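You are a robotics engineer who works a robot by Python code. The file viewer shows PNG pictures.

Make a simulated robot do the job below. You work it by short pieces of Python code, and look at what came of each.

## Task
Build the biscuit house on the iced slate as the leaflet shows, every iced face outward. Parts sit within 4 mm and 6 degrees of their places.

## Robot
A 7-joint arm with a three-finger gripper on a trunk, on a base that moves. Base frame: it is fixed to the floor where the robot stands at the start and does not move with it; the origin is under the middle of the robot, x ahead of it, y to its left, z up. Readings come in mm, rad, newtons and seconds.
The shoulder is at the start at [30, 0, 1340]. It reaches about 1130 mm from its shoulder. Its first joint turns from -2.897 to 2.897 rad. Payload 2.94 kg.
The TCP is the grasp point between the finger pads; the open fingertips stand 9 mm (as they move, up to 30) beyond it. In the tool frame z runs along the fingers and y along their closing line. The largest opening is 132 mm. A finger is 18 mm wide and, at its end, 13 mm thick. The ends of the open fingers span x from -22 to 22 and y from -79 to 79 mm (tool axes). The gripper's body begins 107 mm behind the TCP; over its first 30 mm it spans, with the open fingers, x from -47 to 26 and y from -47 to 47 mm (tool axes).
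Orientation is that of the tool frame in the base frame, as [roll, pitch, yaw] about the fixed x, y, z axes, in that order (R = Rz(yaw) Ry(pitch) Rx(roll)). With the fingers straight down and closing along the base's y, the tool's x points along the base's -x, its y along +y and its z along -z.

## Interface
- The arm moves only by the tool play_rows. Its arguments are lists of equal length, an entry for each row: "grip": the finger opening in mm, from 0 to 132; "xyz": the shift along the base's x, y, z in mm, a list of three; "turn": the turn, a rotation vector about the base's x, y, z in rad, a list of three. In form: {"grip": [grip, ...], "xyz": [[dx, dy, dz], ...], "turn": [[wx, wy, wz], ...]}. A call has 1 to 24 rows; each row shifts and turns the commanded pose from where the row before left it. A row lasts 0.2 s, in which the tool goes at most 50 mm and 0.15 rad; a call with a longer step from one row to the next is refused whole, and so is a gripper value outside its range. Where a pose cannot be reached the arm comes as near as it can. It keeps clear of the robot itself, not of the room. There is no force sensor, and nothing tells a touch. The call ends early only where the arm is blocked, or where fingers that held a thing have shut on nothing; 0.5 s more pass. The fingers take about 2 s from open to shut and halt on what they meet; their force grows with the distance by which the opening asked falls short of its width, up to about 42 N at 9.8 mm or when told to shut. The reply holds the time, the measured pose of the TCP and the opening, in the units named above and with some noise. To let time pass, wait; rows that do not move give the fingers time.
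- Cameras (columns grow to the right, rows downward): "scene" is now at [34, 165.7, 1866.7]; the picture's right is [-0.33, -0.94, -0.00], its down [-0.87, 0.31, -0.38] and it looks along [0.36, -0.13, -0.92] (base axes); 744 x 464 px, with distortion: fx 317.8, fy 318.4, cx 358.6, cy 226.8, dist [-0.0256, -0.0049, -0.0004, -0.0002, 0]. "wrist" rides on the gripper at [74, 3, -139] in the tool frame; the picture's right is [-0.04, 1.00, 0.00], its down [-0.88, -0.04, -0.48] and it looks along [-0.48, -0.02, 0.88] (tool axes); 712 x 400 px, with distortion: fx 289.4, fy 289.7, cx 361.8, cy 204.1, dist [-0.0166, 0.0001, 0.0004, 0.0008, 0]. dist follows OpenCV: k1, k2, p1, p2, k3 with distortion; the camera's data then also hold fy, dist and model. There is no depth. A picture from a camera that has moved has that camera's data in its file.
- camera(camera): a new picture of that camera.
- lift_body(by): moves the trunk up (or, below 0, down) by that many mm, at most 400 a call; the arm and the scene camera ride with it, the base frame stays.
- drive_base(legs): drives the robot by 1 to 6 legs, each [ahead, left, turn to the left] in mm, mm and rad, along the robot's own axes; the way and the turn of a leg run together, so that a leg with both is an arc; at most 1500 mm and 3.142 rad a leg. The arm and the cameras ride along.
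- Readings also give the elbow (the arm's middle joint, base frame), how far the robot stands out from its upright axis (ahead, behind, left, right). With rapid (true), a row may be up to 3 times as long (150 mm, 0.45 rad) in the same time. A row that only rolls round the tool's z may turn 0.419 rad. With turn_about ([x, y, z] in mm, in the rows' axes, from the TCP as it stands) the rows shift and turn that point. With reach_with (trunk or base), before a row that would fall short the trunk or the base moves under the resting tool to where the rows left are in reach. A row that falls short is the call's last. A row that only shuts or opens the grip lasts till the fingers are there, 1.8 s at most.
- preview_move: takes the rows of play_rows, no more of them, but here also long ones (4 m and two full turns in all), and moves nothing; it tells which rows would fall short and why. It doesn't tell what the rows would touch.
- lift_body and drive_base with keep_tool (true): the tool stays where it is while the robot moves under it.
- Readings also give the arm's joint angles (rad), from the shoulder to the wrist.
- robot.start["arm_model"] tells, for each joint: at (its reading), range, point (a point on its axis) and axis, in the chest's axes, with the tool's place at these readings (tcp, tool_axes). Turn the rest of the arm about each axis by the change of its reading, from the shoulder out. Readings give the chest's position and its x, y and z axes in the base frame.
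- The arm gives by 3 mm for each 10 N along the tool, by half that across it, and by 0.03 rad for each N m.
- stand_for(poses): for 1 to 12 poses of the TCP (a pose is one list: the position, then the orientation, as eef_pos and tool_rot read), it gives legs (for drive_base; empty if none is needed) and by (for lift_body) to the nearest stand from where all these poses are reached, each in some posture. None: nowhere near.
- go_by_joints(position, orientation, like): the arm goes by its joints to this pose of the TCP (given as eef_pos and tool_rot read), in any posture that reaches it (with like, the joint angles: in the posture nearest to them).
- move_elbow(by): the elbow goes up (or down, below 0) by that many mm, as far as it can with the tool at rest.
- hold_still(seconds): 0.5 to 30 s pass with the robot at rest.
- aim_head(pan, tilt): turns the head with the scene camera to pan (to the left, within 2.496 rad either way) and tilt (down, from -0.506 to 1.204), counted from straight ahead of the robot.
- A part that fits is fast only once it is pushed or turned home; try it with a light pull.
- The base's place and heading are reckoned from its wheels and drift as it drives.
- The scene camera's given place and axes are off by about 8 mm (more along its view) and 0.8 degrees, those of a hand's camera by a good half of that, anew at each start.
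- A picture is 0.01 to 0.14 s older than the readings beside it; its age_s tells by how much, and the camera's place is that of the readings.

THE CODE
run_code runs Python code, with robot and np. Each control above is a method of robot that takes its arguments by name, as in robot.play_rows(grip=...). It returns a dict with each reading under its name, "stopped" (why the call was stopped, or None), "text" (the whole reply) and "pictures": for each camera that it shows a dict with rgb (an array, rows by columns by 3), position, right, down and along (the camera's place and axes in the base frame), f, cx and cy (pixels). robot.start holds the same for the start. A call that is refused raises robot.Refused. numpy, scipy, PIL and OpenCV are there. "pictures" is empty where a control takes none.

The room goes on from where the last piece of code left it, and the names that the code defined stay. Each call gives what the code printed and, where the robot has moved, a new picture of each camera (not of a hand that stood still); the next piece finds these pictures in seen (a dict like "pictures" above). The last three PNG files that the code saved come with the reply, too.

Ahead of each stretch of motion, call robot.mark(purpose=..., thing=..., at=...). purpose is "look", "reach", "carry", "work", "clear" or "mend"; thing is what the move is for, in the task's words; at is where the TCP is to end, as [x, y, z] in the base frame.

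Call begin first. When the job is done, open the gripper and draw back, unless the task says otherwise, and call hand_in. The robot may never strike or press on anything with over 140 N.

Request:
begin()

```text
The code runs in /workdir/runs/start0.
clock: 0.0
eef_pos: [354.9, -393.9, 1126.4]
tool_rot: [3.14, -0.002, 3.141]
finger_gap: 131.7
joint angles: [0.885, 0.229, 0.459, 1.81, 0.002, 0.641, -0.885]
elbow: [171.8, -172.2, 1706.8]
trunk travel left (down, up): [-404.0, 136.0]
robot x, y, heading: [2.0, -2.4, -0.001]
stands out: [420.0, 270.0, 270.0, 482.0]
chest position: [3.9, -1.7, 1338.1]
chest axes: [[1.0, 0.0, -0.003], [0.0, 1.0, 0.002], [0.003, -0.002, 1.0]]
head pan, tilt: [-0.339, 1.173]
at 0 s; pictures: scene, wrist
```

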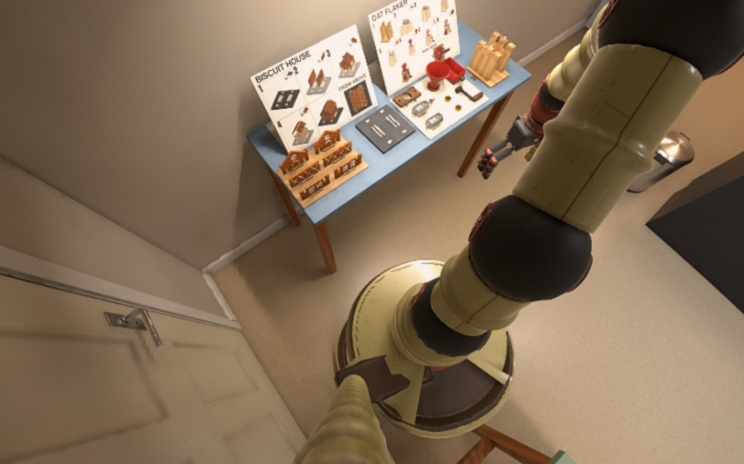

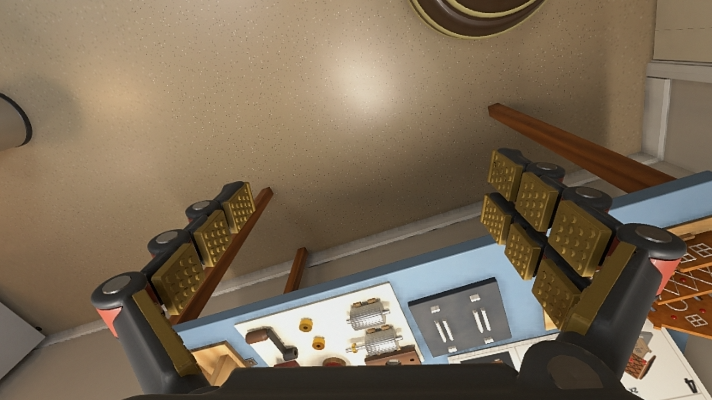

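```python
from PIL import Image
import cv2, json
s=robot.start
print(s.keys())
print(s['text'])
print(s['arm_model'])
for k,p in s['pictures'].items():
    print(k,{a:b for a,b in p.items() if a!='rgb'})
im=s['pictures']['scene']['rgb']
def crop(im,x0,y0,x1,y1,k,name):
    c=im[y0:y1,x0:x1]
    c=cv2.resize(c,None,fx=k,fy=k,interpolation=cv2.INTER_CUBIC)
    Image.fromarray(c).save(name)
crop(im,235,10,435,230,5,'a.png')
```

```text
dict_keys(['stopped', 'text', 'clock', 'eef_pos', 'tool_rot', 'finger_gap', 'joint angles', 'elbow', 'trunk travel left (down, up)', 'robot x, y, heading', 'stands out', 'chest position', 'chest axes', 'head pan, tilt', 'pictures', 'arm_model'])
clock: 0.0
eef_pos: [354.9, -393.9, 1126.4]
tool_rot: [3.14, -0.002, 3.141]
finger_gap: 131.7
joint angles: [0.885, 0.229, 0.459, 1.81, 0.002, 0.641, -0.885]
elbow: [171.8, -172.2, 1706.8]
trunk travel left (down, up): [-404.0, 136.0]
robot x, y, heading: [2.0, -2.4, -0.001]
stands out: [420.0, 270.0, 270.0, 482.0]
chest position: [3.9, -1.7, 1338.1]
chest axes: [[1.0, 0.0, -0.003], [0.0, 1.0, 0.002], [0.003, -0.002, 1.0]]
head pan, tilt: [-0.339, 1.173]
{'at': [0.88471, 0.22899, 0.45972, 1.81026, 0.00122, 0.64071, -0.88575], 'range': [[-2.86234, 2.86234], [-1.46608, 2.05949], [-0.45379, 1.65806], [0.03491, 2.56563], [-2.86234, 2.86234], [-2.00713, 2.00713], [-3.00197, 3.00197]], 'point': [[26.5, 2.4, -176.9], [26.0, 2.7, 1.1], [57.5, -36.1, 219.1], [167.5, -170.6, 365.9], [238.9, -257.7, 285.5], [346.2, -388.3, 61.3], [346.5, -388.6, -8.7]], 'axis': [[0.003, -0.002, -1.0], [0.7737, 0.6336, 0.001], [0.7737, 0.6336, 0.001], [0.7737, 0.6336, 0.001], [0.3821, -0.4653, -0.7984], [0.7743, 0.6328, 0.0018], [0.0048, -0.0031, -1.0]], 'slides': [False, False, False, False, False, False, False], 'tcp': [347.5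, -389.2, -206.7], 'tool_axes': [[-1.0, 0.0, -0.0048], [0.0, 1.0, -0.0031], [0.0048, -0.0031, -1.0]]}
scene {'position': array([  34. ,  165.7, 1866.7]), 'right': array([-3.314e-01, -9.435e-01, -9.000e-04]), 'down': array([-0.8707,  0.3063, -0.3848]), 'along': array([ 0.3633, -0.1267, -0.923 ]), 'f': 317.8, 'cx': 358.6, 'cy': 226.8, 'fy': 318.4, 'dist': array([-0.0256, -0.0049, -0.0004, -0.0002,  0.    ]), 'model': 'radial', 'age_s': 0.043}
wrist {'position': array([ 280.3, -392. , 1267.8]), 'right': array([0.0419, 0.9992, 0.0026]), 'down': array([ 0.8782, -0.0381,  0.4767]), 'along': array([ 0.4764, -0.0177, -0.8791]), 'f': 289.4, 'cx': 361.8, 'cy': 204.1, 'fy': 289.7, 'dist': array([-0.0166,  0.0001,  0.0004,  0.0008,  0.    ]), 'model': 'radial', 'age_s': 0.017}
at 0 s; pictures: a.png
```

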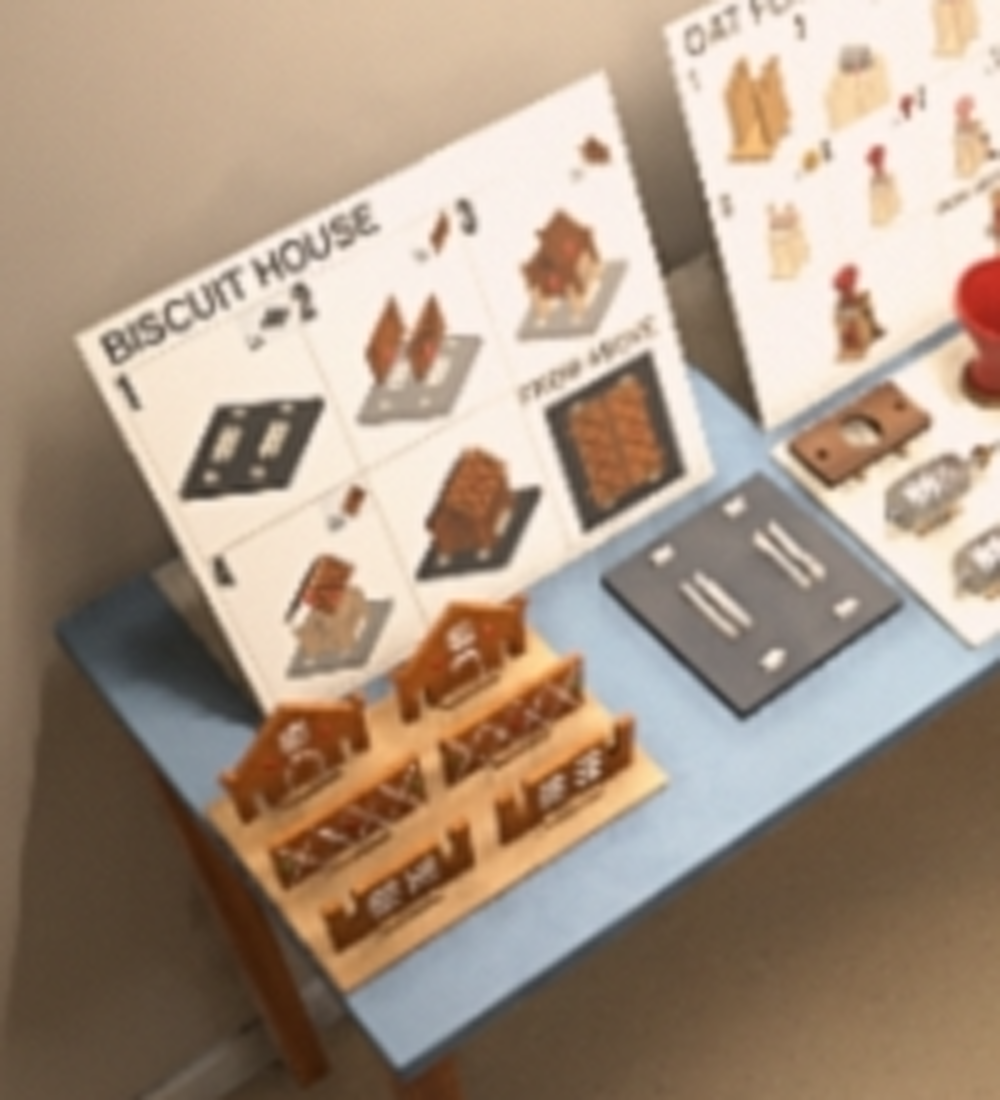

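```python
from scipy.spatial.transform import Rotation as Rot
def KD(p):
    return np.array([[p['f'],0,p['cx']],[0,p['fy'],p['cy']],[0,0,1.]]),np.array(p['dist'],float)
def Rc(p):
    M=np.array([p['right'],p['down'],p['along']],float).T
    u,_,vt=np.linalg.svd(M); return u@vt
def ray(p,uv):
    K,D=KD(p)
    n=cv2.undistortPoints(np.array([[uv]],float),K,D)[0,0]
    d=Rc(p)@np.array([n[0],n[1],1]); return np.array(p['position'],float),d/np.linalg.norm(d)
def onz(p,uv,z):
    o,d=ray(p,uv); return o+d*(z-o[2])/d[2]
def proj(p,X):
    X=np.atleast_2d(np.array(X,float)); K,D=KD(p)
    Xc=(X-np.array(p['position']))@Rc(p)
    return cv2.projectPoints(Xc,np.zeros(3),np.zeros(3),K,D)[0][:,0]
def tri(obs):
    A=np.zeros((3,3));b=np.zeros(3);rs=[]
    for p,uv in obs:
        o,d=ray(p,uv);M=np.eye(3)-np.outer(d,d);A+=M;b+=M@o;rs.append((o,M))
    X=np.linalg.solve(A,b)
    return X,[float(np.linalg.norm(M@(X-o))) for o,M in rs]
np.set_printoptions(precision=3,suppress=True,linewidth=150)
S0=s['pictures']['scene'];W0=s['pictures']['wrist']
def c2p(x,y,x0,y0,k): return (x0+(x+.5)/k-.5,y0+(y+.5)/k-.5)
for a,b in [((602,578),(511,337)),((762,473),(433,356)),((903,600),(408,303)),((742,712),(495,278))]:
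    print(tri([(S0,c2p(*a,235,10,5)),(W0,b)]))
crop(W0['rgb'],380,190,712,400,4,'a.png')
```

```text
(array([834.216, -98.908, 869.208]), [4.023124777771922, 4.023124777771784])
(array([ 897.375, -258.413,  863.98 ]), [3.7598437904580244, 3.759843790457807])
(array([ 744.445, -319.118,  852.793]), [7.185477087469857, 7.185477087469719])
(array([ 679.253, -158.016,  861.374]), [8.697536964160435, 8.69753696416047])
at 0 s; pictures: a.png
```

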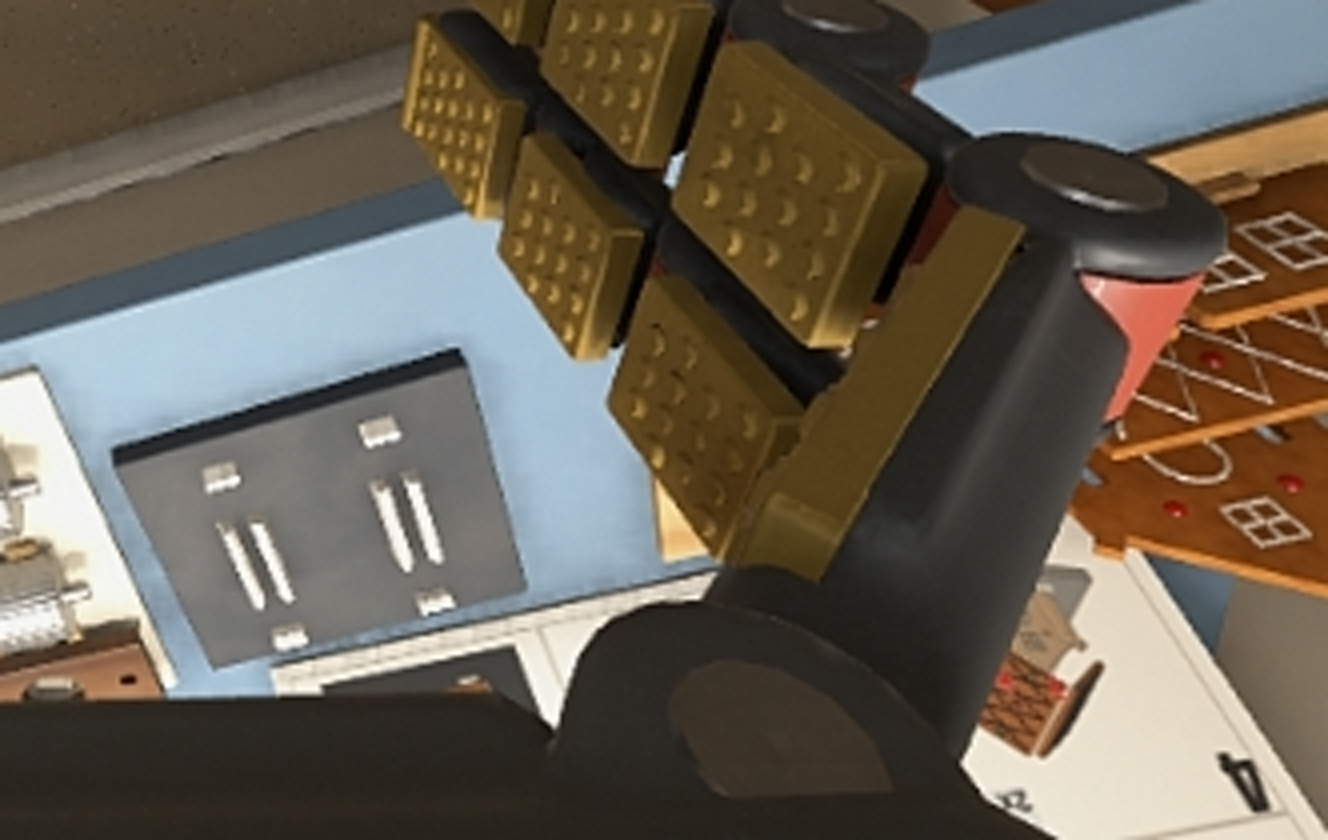

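```python
for n,a in dict(tabFL=(400,1068),tabBL=(57,622),rackFL=(347,988),rackFR=(668,778),rackBL=(207,808),rackBR=(530,622),leafBR=(713,472),leafBL=(270,720)).items():
    print(n,onz(S0,c2p(*a,235,10,5),855))
print('FR',onz(S0,(531,75),855), 'legFL',onz(S0,(333,271),0),'legFR',onz(S0,(461,176),0),'corner',onz(S0,(207,270),0),'door',onz(S0,(240,328),0),onz(S0,(305,435),0))
ims=[robot.camera(camera='scene')['pictures']['scene'] for i in range(8)]
print([i['position'] for i in ims])
avg=np.mean([i['rgb'].astype(float) for i in ims],0).astype(np.uint8)
src=np.float32([c2p(*a,235,10,5) for a in [(76,335),(603,70),(713,472),(272,722)]])
H=cv2.getPerspectiveTransform(src,np.float32([[0,0],[1200,0],[1200,850],[0,850]]))
Image.fromarray(cv2.warpPerspective(avg,H,(1200,850),flags=cv2.INTER_CUBIC)).save('a.png')
crop(avg,265,115,385,215,10,'b.png')
```

```text
tabFL [495.574 166.248 855.   ]
tabBL [953.826 315.08  855.   ]
rackFL [567.252 184.409 855.   ]
rackFR [656.232 -90.102 855.   ]
rackBL [745.999 243.121 855.   ]
rackBR [828.279 -37.268 855.   ]
leafBR [ 923.819 -227.307  855.   ]
leafBL [806.724 179.052 855.   ]
FR [ 859.982 -924.545  855.   ] legFL [548.404 150.179   0.   ] legFR [ 890.748 -875.831    0.   ] corner [806.302 870.436   0.   ] door [407.29  747.054   0.   ] [-215.404  542.163    0.   ]
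[array([  34. ,  165.7, 1866.7]), array([  34. ,  165.7, 1866.7]), array([  34. ,  165.7, 1866.7]), array([  34. ,  165.7, 1866.7]), array([  34. ,  165.7, 1866.7]), array([  34. ,  165.7, 1866.7]), array([  34. ,  165.7, 1866.7]), array([  34. ,  165.7, 1866.7])]
at 0 s; pictures: a.png, b.png
```

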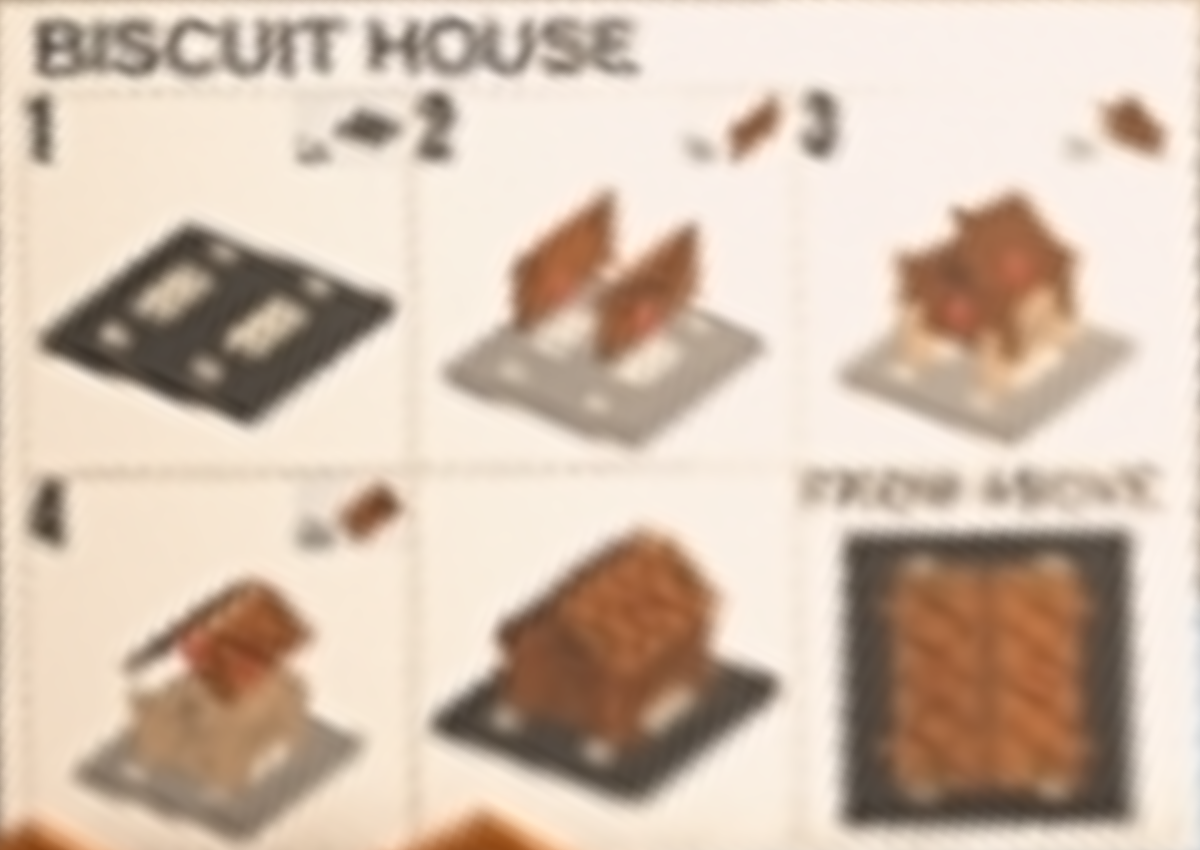

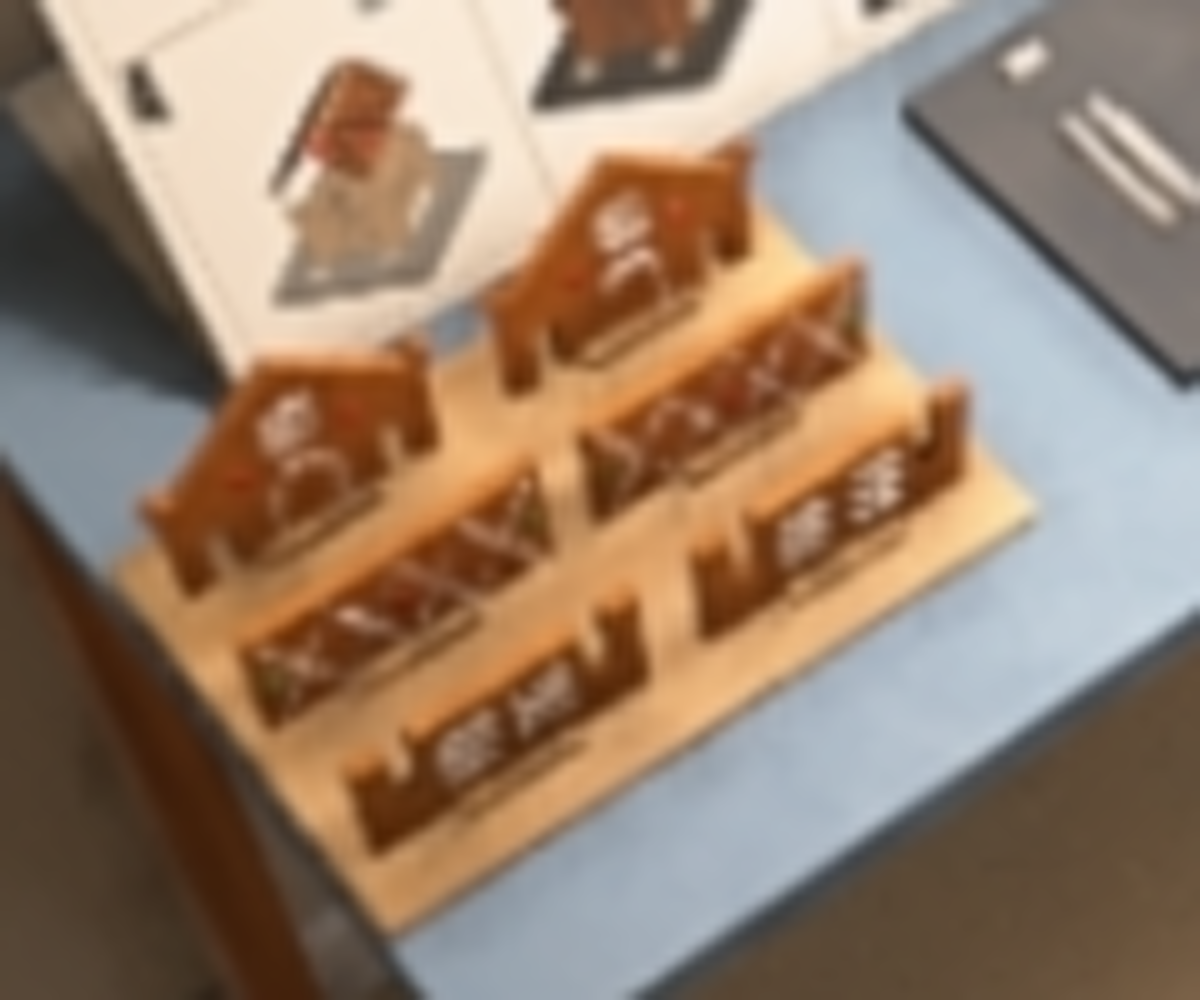

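```python
th=np.radians(18.5)
U=np.array([np.cos(th),np.sin(th),0]);V=np.array([-np.sin(th),np.cos(th),0]);Z=np.array([0,0,1.])
def T(u,v,z): return u*U+v*V+z*Z
def iT(X): X=np.array(X); return np.array([X@U,X@V,X@Z]).T
def Ryz(y,z):
    z=np.array(z,float);z/=np.linalg.norm(z);y=np.array(y,float);y=y-z*(y@z);y/=np.linalg.norm(y)
    return np.array([np.cross(y,z),y,z]).T
def rpy(R): return Rot.from_matrix(R).as_euler('xyz')
def Rof(r): return Rot.from_euler('xyz',r['tool_rot']).as_matrix()
am=s['arm_model'];q0=np.array(am['at']);qr=np.array(am['range'])
def fk(q,chest=np.array(s['chest position']),CA=np.eye(3),pts=False):
    R=np.eye(3);t=np.zeros(3);P=[]
    for i in range(7):
        a=np.array(am['axis'][i]);a/=np.linalg.norm(a);p=np.array(am['point'][i])
        P.append(chest+CA@(R@p+t))
        Ri=Rot.from_rotvec(a*(q[i]-q0[i])).as_matrix()
        t=t+R@(p-Ri@p);R=R@Ri
    out=chest+CA@(R@np.array(am['tcp'])+t),CA@R@np.array(am['tool_axes']).T
    return out+(np.array(P),) if pts else out
from scipy.optimize import least_squares
def ik(p,R,qi,chest):
    def f(q):
        a,B=fk(q,chest); return np.r_[a-p,300*Rot.from_matrix(B@R.T).as_rotvec(),0.5*(q-qi)]
    r=least_squares(f,np.clip(qi,qr[:,0]+1e-3,qr[:,1]-1e-3),bounds=(qr[:,0],qr[:,1]))
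    return r.x,np.linalg.norm(r.fun[:6])
al=np.radians(35);be=np.radians(60)
dsR=-V*np.cos(al)-Z*np.sin(al);nR=-V*np.sin(al)+Z*np.cos(al)
dsL=V*np.cos(al)-Z*np.sin(al);nL=V*np.sin(al)+Z*np.cos(al)
poses={'wallR':(T(620,-220,930),Ryz(U,-Z)),'wallL':(T(620,-80,930),Ryz(-U,-Z)),'put':(T(682,-490,930),Ryz(V,-Z)),
'gab':(T(755,-220,1050),Ryz(U,-Z)),'gabput':(T(724,-449,1050),Ryz(-U,-Z)),
'roofLpick':(T(690,-10,915),Ryz(-U,-Z*np.cos(be)-V*np.sin(be))),'roofRput':(T(610,-470,950),Ryz(nR,dsR*np.cos(be)+U*np.sin(be))),
'roofRpick':(T(690,-300,915),Ryz(-U,-Z*np.cos(be)+V*np.sin(be))),'roofLput':(T(610,-430,950),Ryz(nL,dsL*np.cos(be)+U*np.sin(be))),
'roofLput0':(T(682,-460,970),Ryz(nL,dsL))}
print(robot.stand_for(poses=[list(p)+list(rpy(R)) for p,R in poses.values()])['text'])
for du,dv in [(0,0),(90,-200)]:
    ch=np.array(s['chest position'])+T(du,dv,0);print(du,dv,ch)
    for n,(p,R) in poses.items(): print(n,*ik(p,R,q0,ch),'cam dir',iT(R[:,0]))
```

```text
legs: [[300.0, -75.0, 0.0]]
by: 0.0
0 0 [   3.9   -1.7 1338.1]
wallR [0.02  0.789 0.445 1.38  0.004 0.532 1.224] 0.004623761143716504 cam dir [0. 1. 0.]
wallL [-0.203  0.721  0.494  1.458  0.006  0.471 -1.696] 0.0015073281853145615 cam dir [-0. -1.  0.]
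put [ 0.312  1.323  0.086  0.748  0.001  0.988 -0.636] 0.004845068407871899 cam dir [-1. -0.  0.]
gab [-0.04   0.93   0.212  1.066  0.003  0.936  1.286] 0.0037880413270959617 cam dir [0. 1. 0.]
gabput [ 0.242  1.184  0.064  0.767  0.001  1.13  -2.136] 0.005019114322179671 cam dir [-0. -1.  0.]
roofLpick [-0.66   1.257  0.303  0.995 -1.006  1.308 -0.574] 0.002749647937031981 cam dir [-0.    -0.5    0.866]
roofRput [ 0.466  0.897  0.713  1.393  2.776  1.147 -0.973] 0.004525430138512359 cam dir [0.5   0.709 0.497]
roofRpick [ 0.35   1.903 -0.184  0.284  0.788  1.815 -2.305] 19.884193762031995 cam dir [-0.    -0.5   -0.866]
roofLput [ 0.667  1.119  0.519  1.065  1.568  1.249 -1.652] 0.0025017461864434215 cam dir [-0.5    0.709 -0.497]
roofLput0 [ 0.487  1.788 -0.184  0.284  0.671  1.811 -0.775] 73.21086622507818 cam dir [-1.  0.  0.]
90 -200 [ 152.71  -162.807 1338.1  ]
wallR [-0.301  0.556  0.608  1.678  0.01   0.301  1.539] 0.00854084467369019 cam dir [0. 1. 0.]
wallL [-0.575  0.577  0.599  1.636  0.01   0.331 -1.329] 0.0009876302727099798 cam dir [-0. -1.  0.]
put [ 0.14   0.792  0.443  1.374  0.003  0.535 -0.466] 0.0013840518458421564 cam dir [-1. -0.  0.]
gab [-0.305  0.615  0.389  1.442  0.004  0.698  1.549] 0.004504587947781718 cam dir [0. 1. 0.]
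gabput [ 0.055  0.649  0.372  1.399  0.003  0.724 -1.951] 0.0016481908006553267 cam dir [-0. -1.  0.]
roofLpick [-0.97   1.307  0.247  0.963 -0.765  1.469 -0.49 ] 0.0033179152258210353 cam dir [-0.    -0.5    0.866]
roofRput [ 0.314  0.268  1.658  1.198  2.862  1.26  -0.995] 26.466260838442203 cam dir [0.5   0.709 0.497]
roofRpick [ 0.192  1.117  0.475  1.056  0.889  1.333 -2.702] 0.0025285408115900032 cam dir [-0.    -0.5   -0.866]
roofLput [ 0.584  0.717  0.989  1.399  1.781  1.271 -2.075] 0.0035373218296714955 cam dir [-0.5    0.709 -0.497]
roofLput0 [ 0.373  1.2    0.232  1.009  0.684  1.474 -1.049] 0.003056610904161435 cam dir [-1.  0.  0.]
at 0 s; pictures: scene, wrist
```

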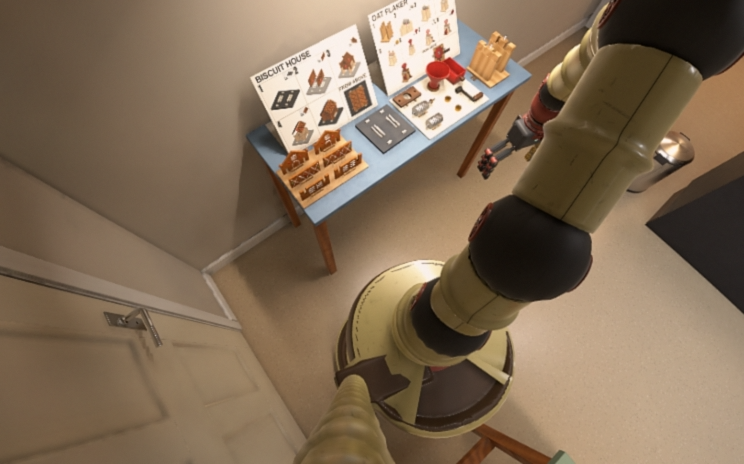

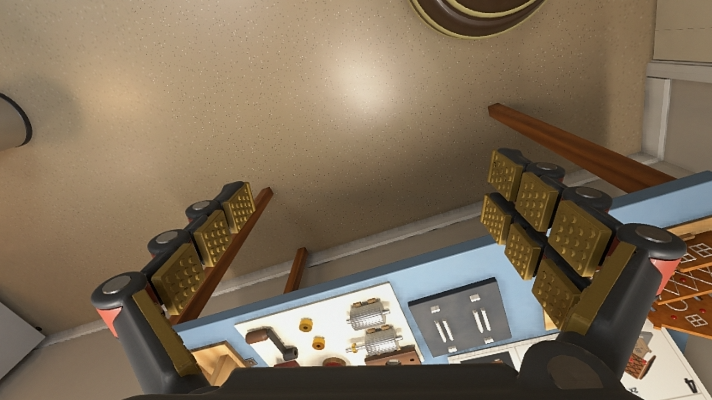

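```python
robot.mark(purpose='reach',thing='biscuit side wall',at=[611,-421,1126])
r=robot.drive_base(legs=[[122,-182,0.323]])
print(r['text'])
```

```text
clock: 2.1
eef_pos: [612.9, -420.7, 1126.9]
tool_rot: [3.139, -0.004, -2.817]
finger_gap: 131.7
joint angles: [0.885, 0.232, 0.459, 1.806, 0.002, 0.644, -0.885]
elbow: [373.8, -272.6, 1706.7]
trunk travel left (down, up): [-404.0, 136.0]
robot x, y, heading: [154.7, -157.6, 0.325]
stands out: [422.0, 280.0, 270.0, 484.0]
chest position: [155.0, -161.3, 1339.0]
chest axes: [[0.9478, 0.3189, -0.0037], [-0.3189, 0.9478, 0.003], [0.0045, -0.0017, 1.0]]
head pan, tilt: [-0.339, 1.173]
at 2 s; pictures: scene, wrist
```

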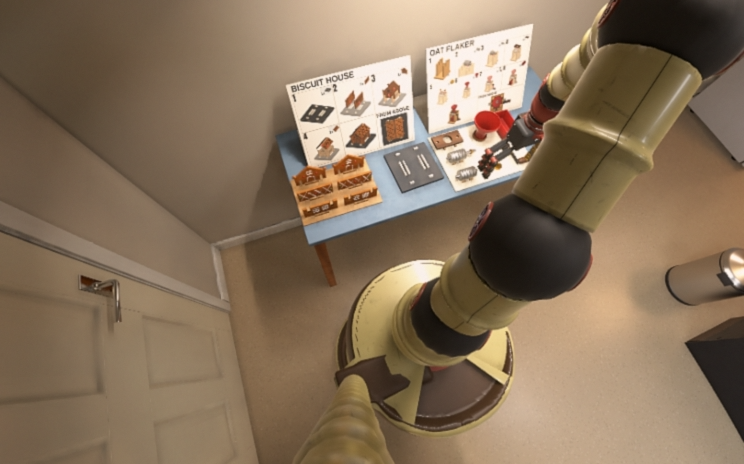

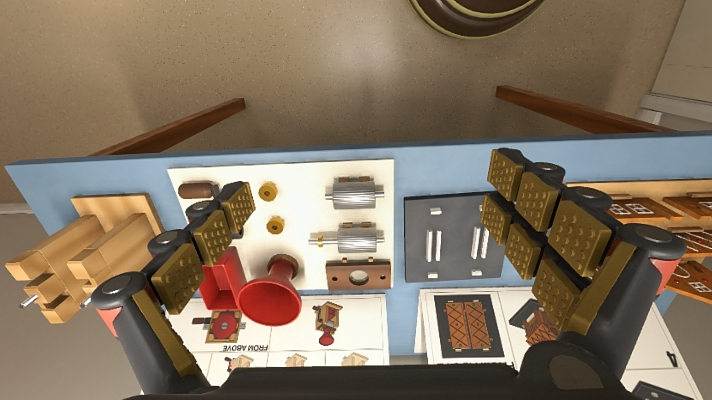

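```python
SN={}
def snap(name,n=6):
    rs=[robot.camera(camera='wrist') for i in range(n)]
    p=dict(rs[-1]['pictures']['wrist'])
    p['rgb']=np.clip(np.mean([r['pictures']['wrist']['rgb'].astype(float) for r in rs],0)+.5,0,255).astype(np.uint8)
    for k in ['position','right','down','along']: p[k]=np.mean([r['pictures']['wrist'][k] for r in rs],0)
    p['rs']=[{k:v for k,v in r.items() if k!='pictures'} for r in rs]
    if 'eef_pos' in rs[0]:
        p['tcp']=np.mean([r['eef_pos'] for r in rs],0)
        p['R']=Rot.from_euler('xyz',[r['tool_rot'] for r in rs]).mean().as_matrix()
        p['gap']=np.mean([r['finger_gap'] for r in rs])
    p['cams']=np.array([r['pictures']['wrist']['position'] for r in rs])
    SN[name]=p;return p
p=snap('w1');S1=seen['scene']
print(p['rs'][0]);print([r.get('eef_pos') for r in p['rs']],[r.get('tool_rot') for r in p['rs']]);print(p['cams'])
crop(p['rgb'],390,170,610,380,5,'a.png')
```

```text
{'stopped': None, 'text': 'taken', 'taken': ''}
[None, None, None, None, None, None] [None, None, None, None, None, None]
[[ 540.7 -442.  1266.5]
 [ 540.7 -442.  1266.5]
 [ 540.7 -442.  1266.5]
 [ 540.7 -442.  1266.5]
 [ 540.7 -442.  1266.5]
 [ 540.7 -442.  1266.5]]
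at 2 s; pictures: a.png
```

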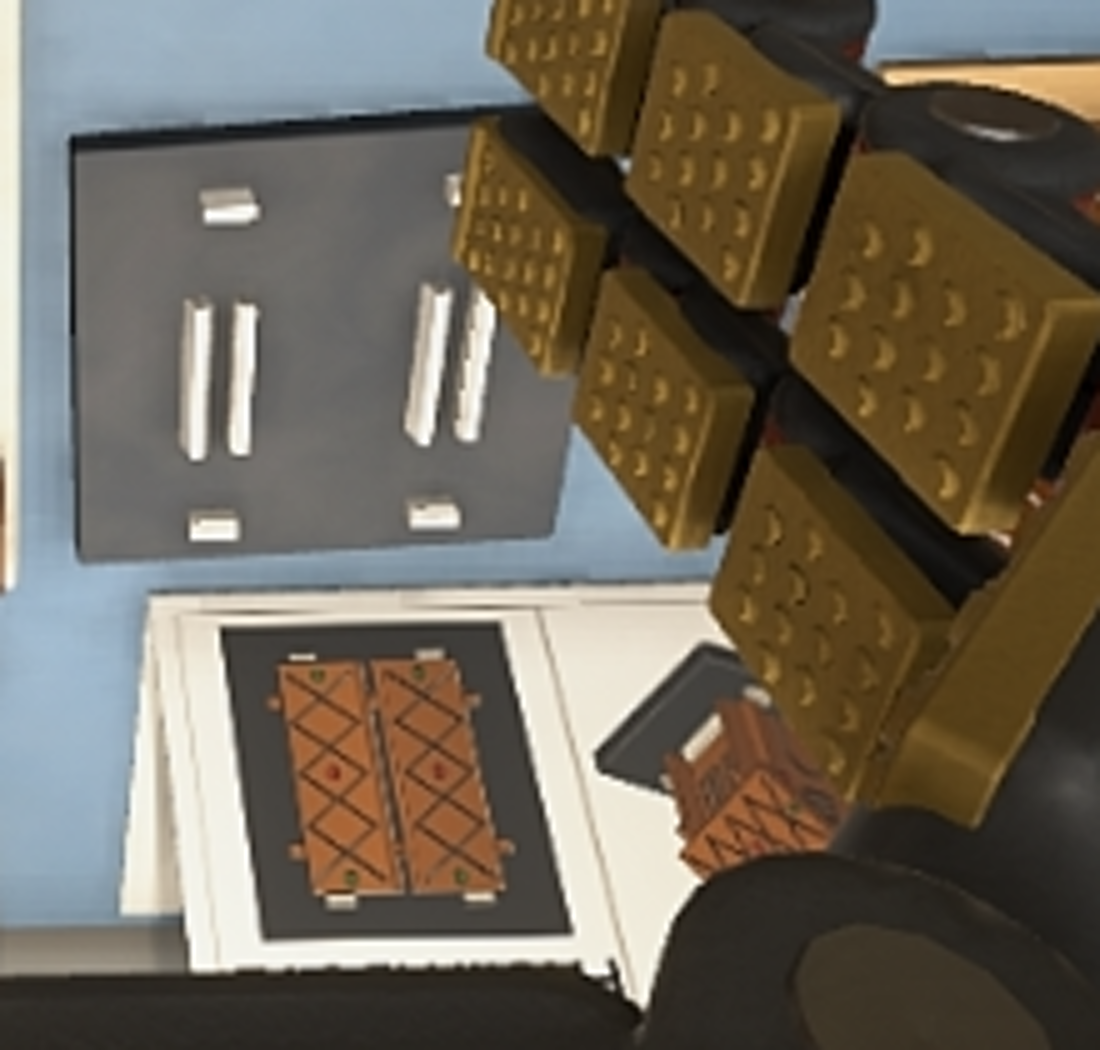

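```python
from scipy.spatial.transform import Slerp
LOG=[]
cur={'p':np.array(r['eef_pos'],float),'R':Rof(r),'g':132.}
def plan(wps,v=42,w=0.13,blend=0,start=None):
    st=start or cur
    P=[st['p']];Rs=[st['R']];G=[st['g']]
    rows=[]
    for wp in wps:
        p,R,g=wp[:3];vv=wp[3] if len(wp)>3 else v
        p=np.array(p,float);R=Rs[-1] if R is None else R;g=G[-1] if g is None else g
        rv=Rot.from_matrix(R@Rs[-1].T).as_rotvec()
        n=int(max(1,np.ceil(np.linalg.norm(p-P[-1])/vv),np.ceil(np.linalg.norm(rv)/w)))
        for i in range(1,n+1):
            rows.append((P[-1]+(p-P[-1])*i/n,Rot.from_rotvec(rv*i/n).as_matrix()@Rs[-1],g))
        P.append(p);Rs.append(R);G.append(g)
    return rows
def torows(rows,st):
    p,R=st['p'],st['R'];o=dict(grip=[],xyz=[],turn=[])
    for a,B,g in rows:
        o['grip'].append(float(g));o['xyz'].append([float(x) for x in a-p]);o['turn'].append([float(x) for x in Rot.from_matrix(B@R.T).as_rotvec()]);p,R=a,B
    return o
def play(rows):
    global r
    for i in range(0,len(rows),24):
        ch=rows[i:i+24]
        r=robot.play_rows(**torows(ch,cur))
        cur.update(p=ch[-1][0],R=ch[-1][1],g=ch[-1][2])
        LOG.append((dict(cur),{k:v for k,v in r.items() if k!='pictures'}))
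        if r['stopped']:
            print('STOPPED',r['text']);cur.update(p=np.array(r['eef_pos'],float),R=Rof(r));break
    print('rows',len(rows),'t',r['clock'],'uvz',iT(r['eef_pos']),'err',iT(np.array(r['eef_pos'])-cur['p']),'rot err',iT(Rot.from_matrix(Rof(r)@cur['R'].T).as_rotvec()),'gap',r['finger_gap'],'q',r['joint angles'])
    return r
def go(*wps,**k): return play(plan(wps,**k))
def prev(*wps,**k):
    rows=plan(wps,**k);print(len(rows));
    if len(rows)>24: rows=[rows[int(i)] for i in np.linspace(0,len(rows)-1,24)]
    print(robot.preview_move(**torows(rows,cur))['text'])
a=np.radians(20)
tp=T(622,-400,1015);tR=Ryz(V,U*np.sin(a)-Z*np.cos(a))
prev((tp,tR,132))
robot.mark(purpose='look',thing='leaflet and iced slate',at=list(tp))
go((tp,tR,132));print(r['text'],r['pictures'].keys())
p=snap('w2');print(p['position'],r['pictures'].get('wrist',{}).get('position'))
Image.fromarray(cv2.resize(p['rgb'][::-1,::-1],None,fx=2.5,fy=2.5,interpolation=cv2.INTER_CUBIC)).save('a.png')
```

```text
7
every row is in reach
rows 7 t 4.9 uvz [ 619.515 -396.463 1018.8  ] err [-2.485  3.537  3.8  ] rot err [-0.001 -0.002 -0.001] gap 131.7 q [0.459, 0.087, 1.002, 1.62, 0.934, 0.19, -1.356]
clock: 4.9
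eef_pos: [713.3, -179.4, 1018.8]
tool_rot: [-3.141, 0.351, -2.82]
finger_gap: 131.7
joint angles: [0.459, 0.087, 1.002, 1.62, 0.934, 0.19, -1.356]
elbow: [410.8, -180.7, 1632.0]
joints allow a turn about the tool's z of: [5.411, -2.094]
trunk travel left (down, up): [-404.0, 136.0]
robot x, y, heading: [154.5, -157.5, 0.325]
stands out: [552.0, 281.0, 273.0, 288.0]
chest position: [154.2, -158.9, 1339.4]
chest axes: [[0.9478, 0.3188, -0.0037], [-0.3188, 0.9478, 0.0006], [0.0037, 0.0006, 1.0]]
head pan, tilt: [-0.339, 1.173] dict_keys([])
[ 601.1 -214.1 1124.2] None
at 5 s; pictures: scene, wrist, a.png
```

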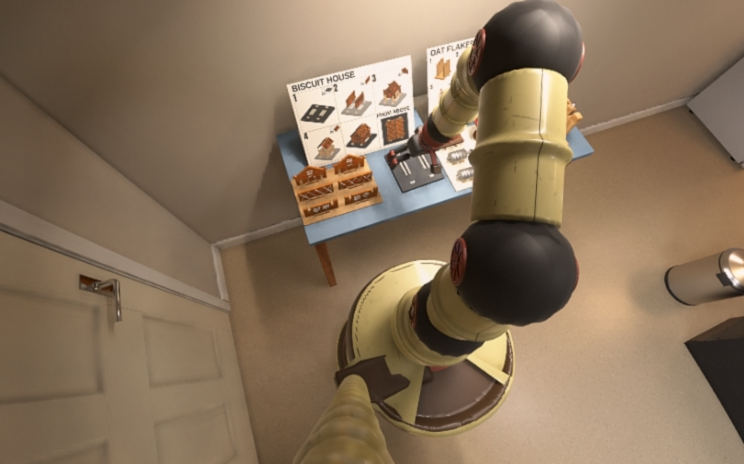

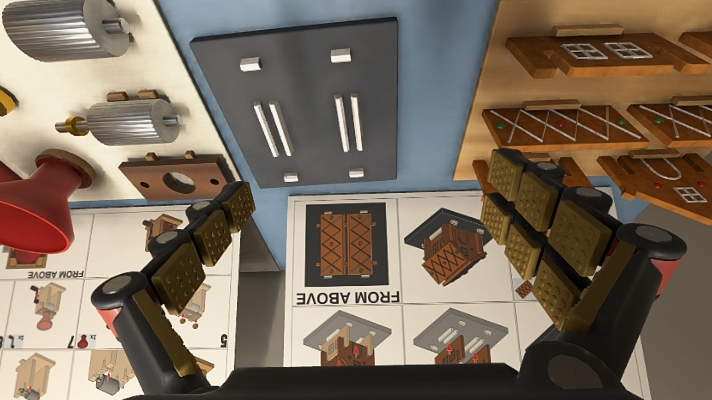

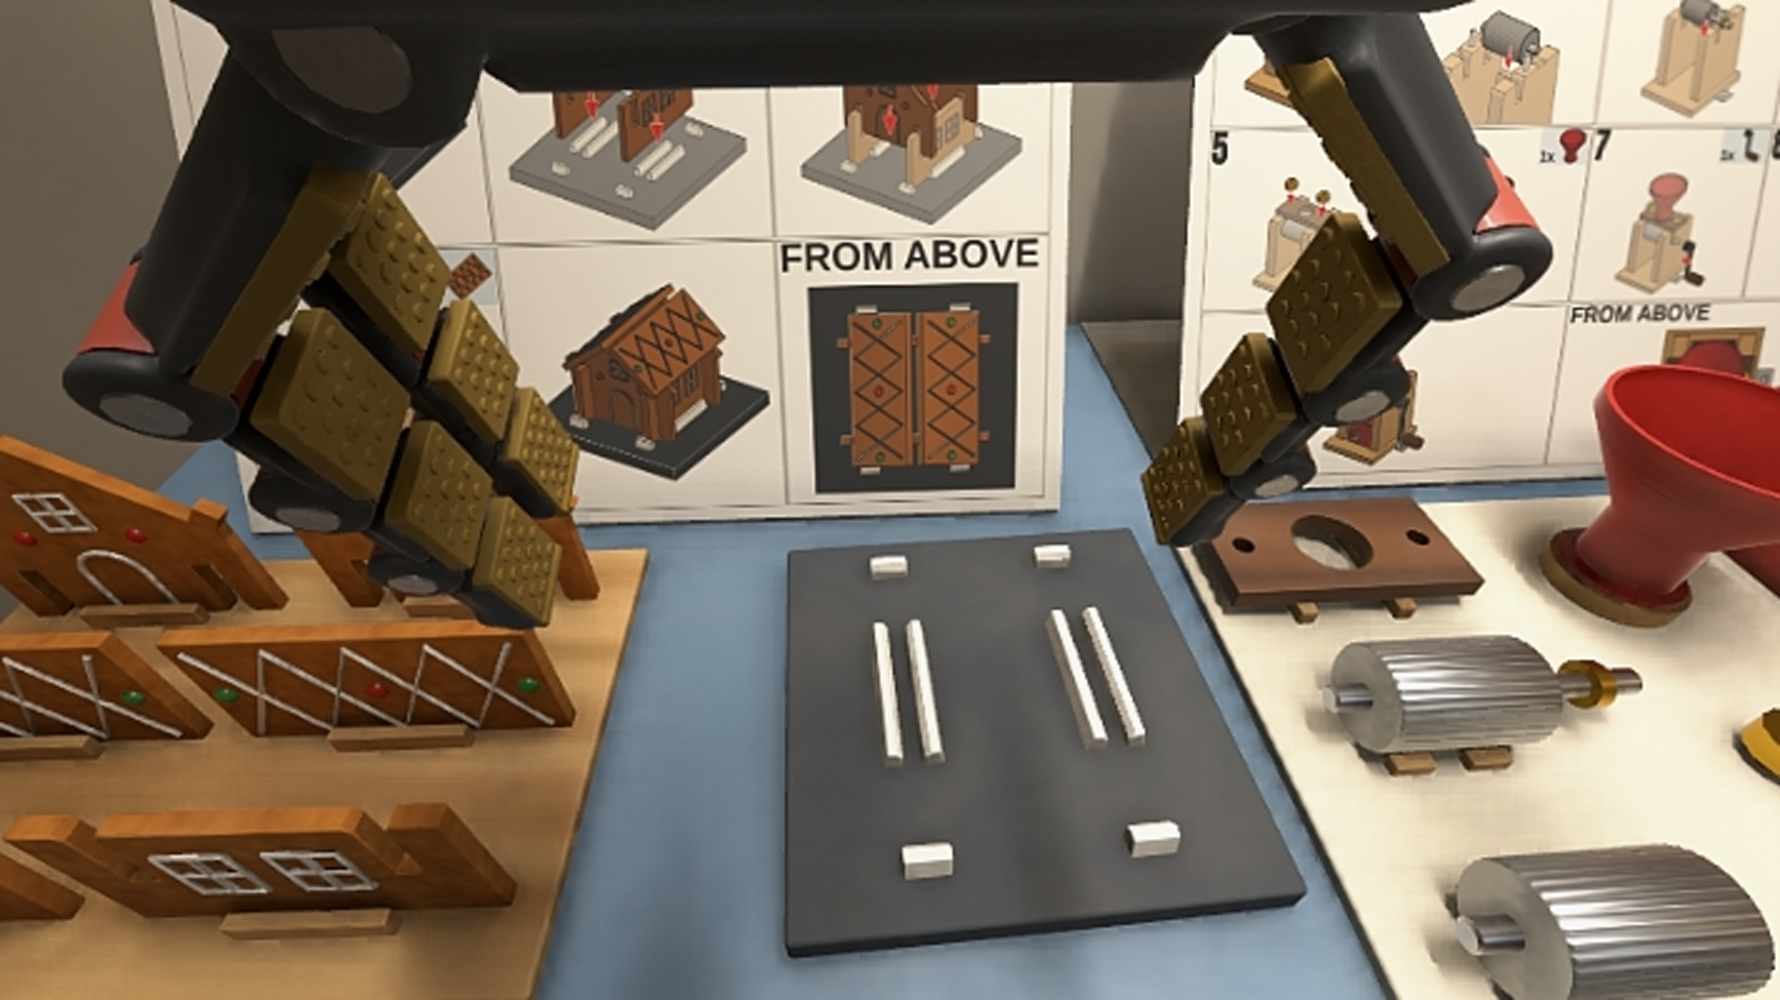

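```python
W1=SN['w1'];W2=SN['w2']
def cropg(im,x0,y0,x1,y1,k,name,step=10,lines=None,pts=None,gamma=1.0):
    c=im[y0:y1,x0:x1].astype(np.float32)/255
    c=cv2.resize(c**gamma,None,fx=k,fy=k,interpolation=cv2.INTER_CUBIC)
    c=np.ascontiguousarray((np.clip(c,0,1)*255).astype(np.uint8))
    f=lambda x,y:(int(round(((x-x0+.5)*k-.5)*16)),int(round(((y-y0+.5)*k-.5)*16)))
    for L in lines or []:
        col=(0,255,0)
        if isinstance(L,tuple): L,col=L
        for a,b in zip(L[:-1],L[1:]):
            if np.abs([a,b]).max()<5000: cv2.line(c,f(*a),f(*b),col,1,cv2.LINE_AA,4)
    for q in (pts if pts is not None else []): cv2.circle(c,f(*q),40,(0,255,255),1,cv2.LINE_AA,4)
    if name: Image.fromarray(c).save(name)
    return c
cropg(W2['rgb'][::-1,::-1],215,105,415,205,8,'a.png',gamma=0.7)
cropg(W2['rgb'],180,10,410,200,7,'b.png')
cropg(W2['rgb'],470,15,712,235,7,'c.png',gamma=0.7);
```

```text
at 5 s; pictures: a.png, b.png, c.png
```

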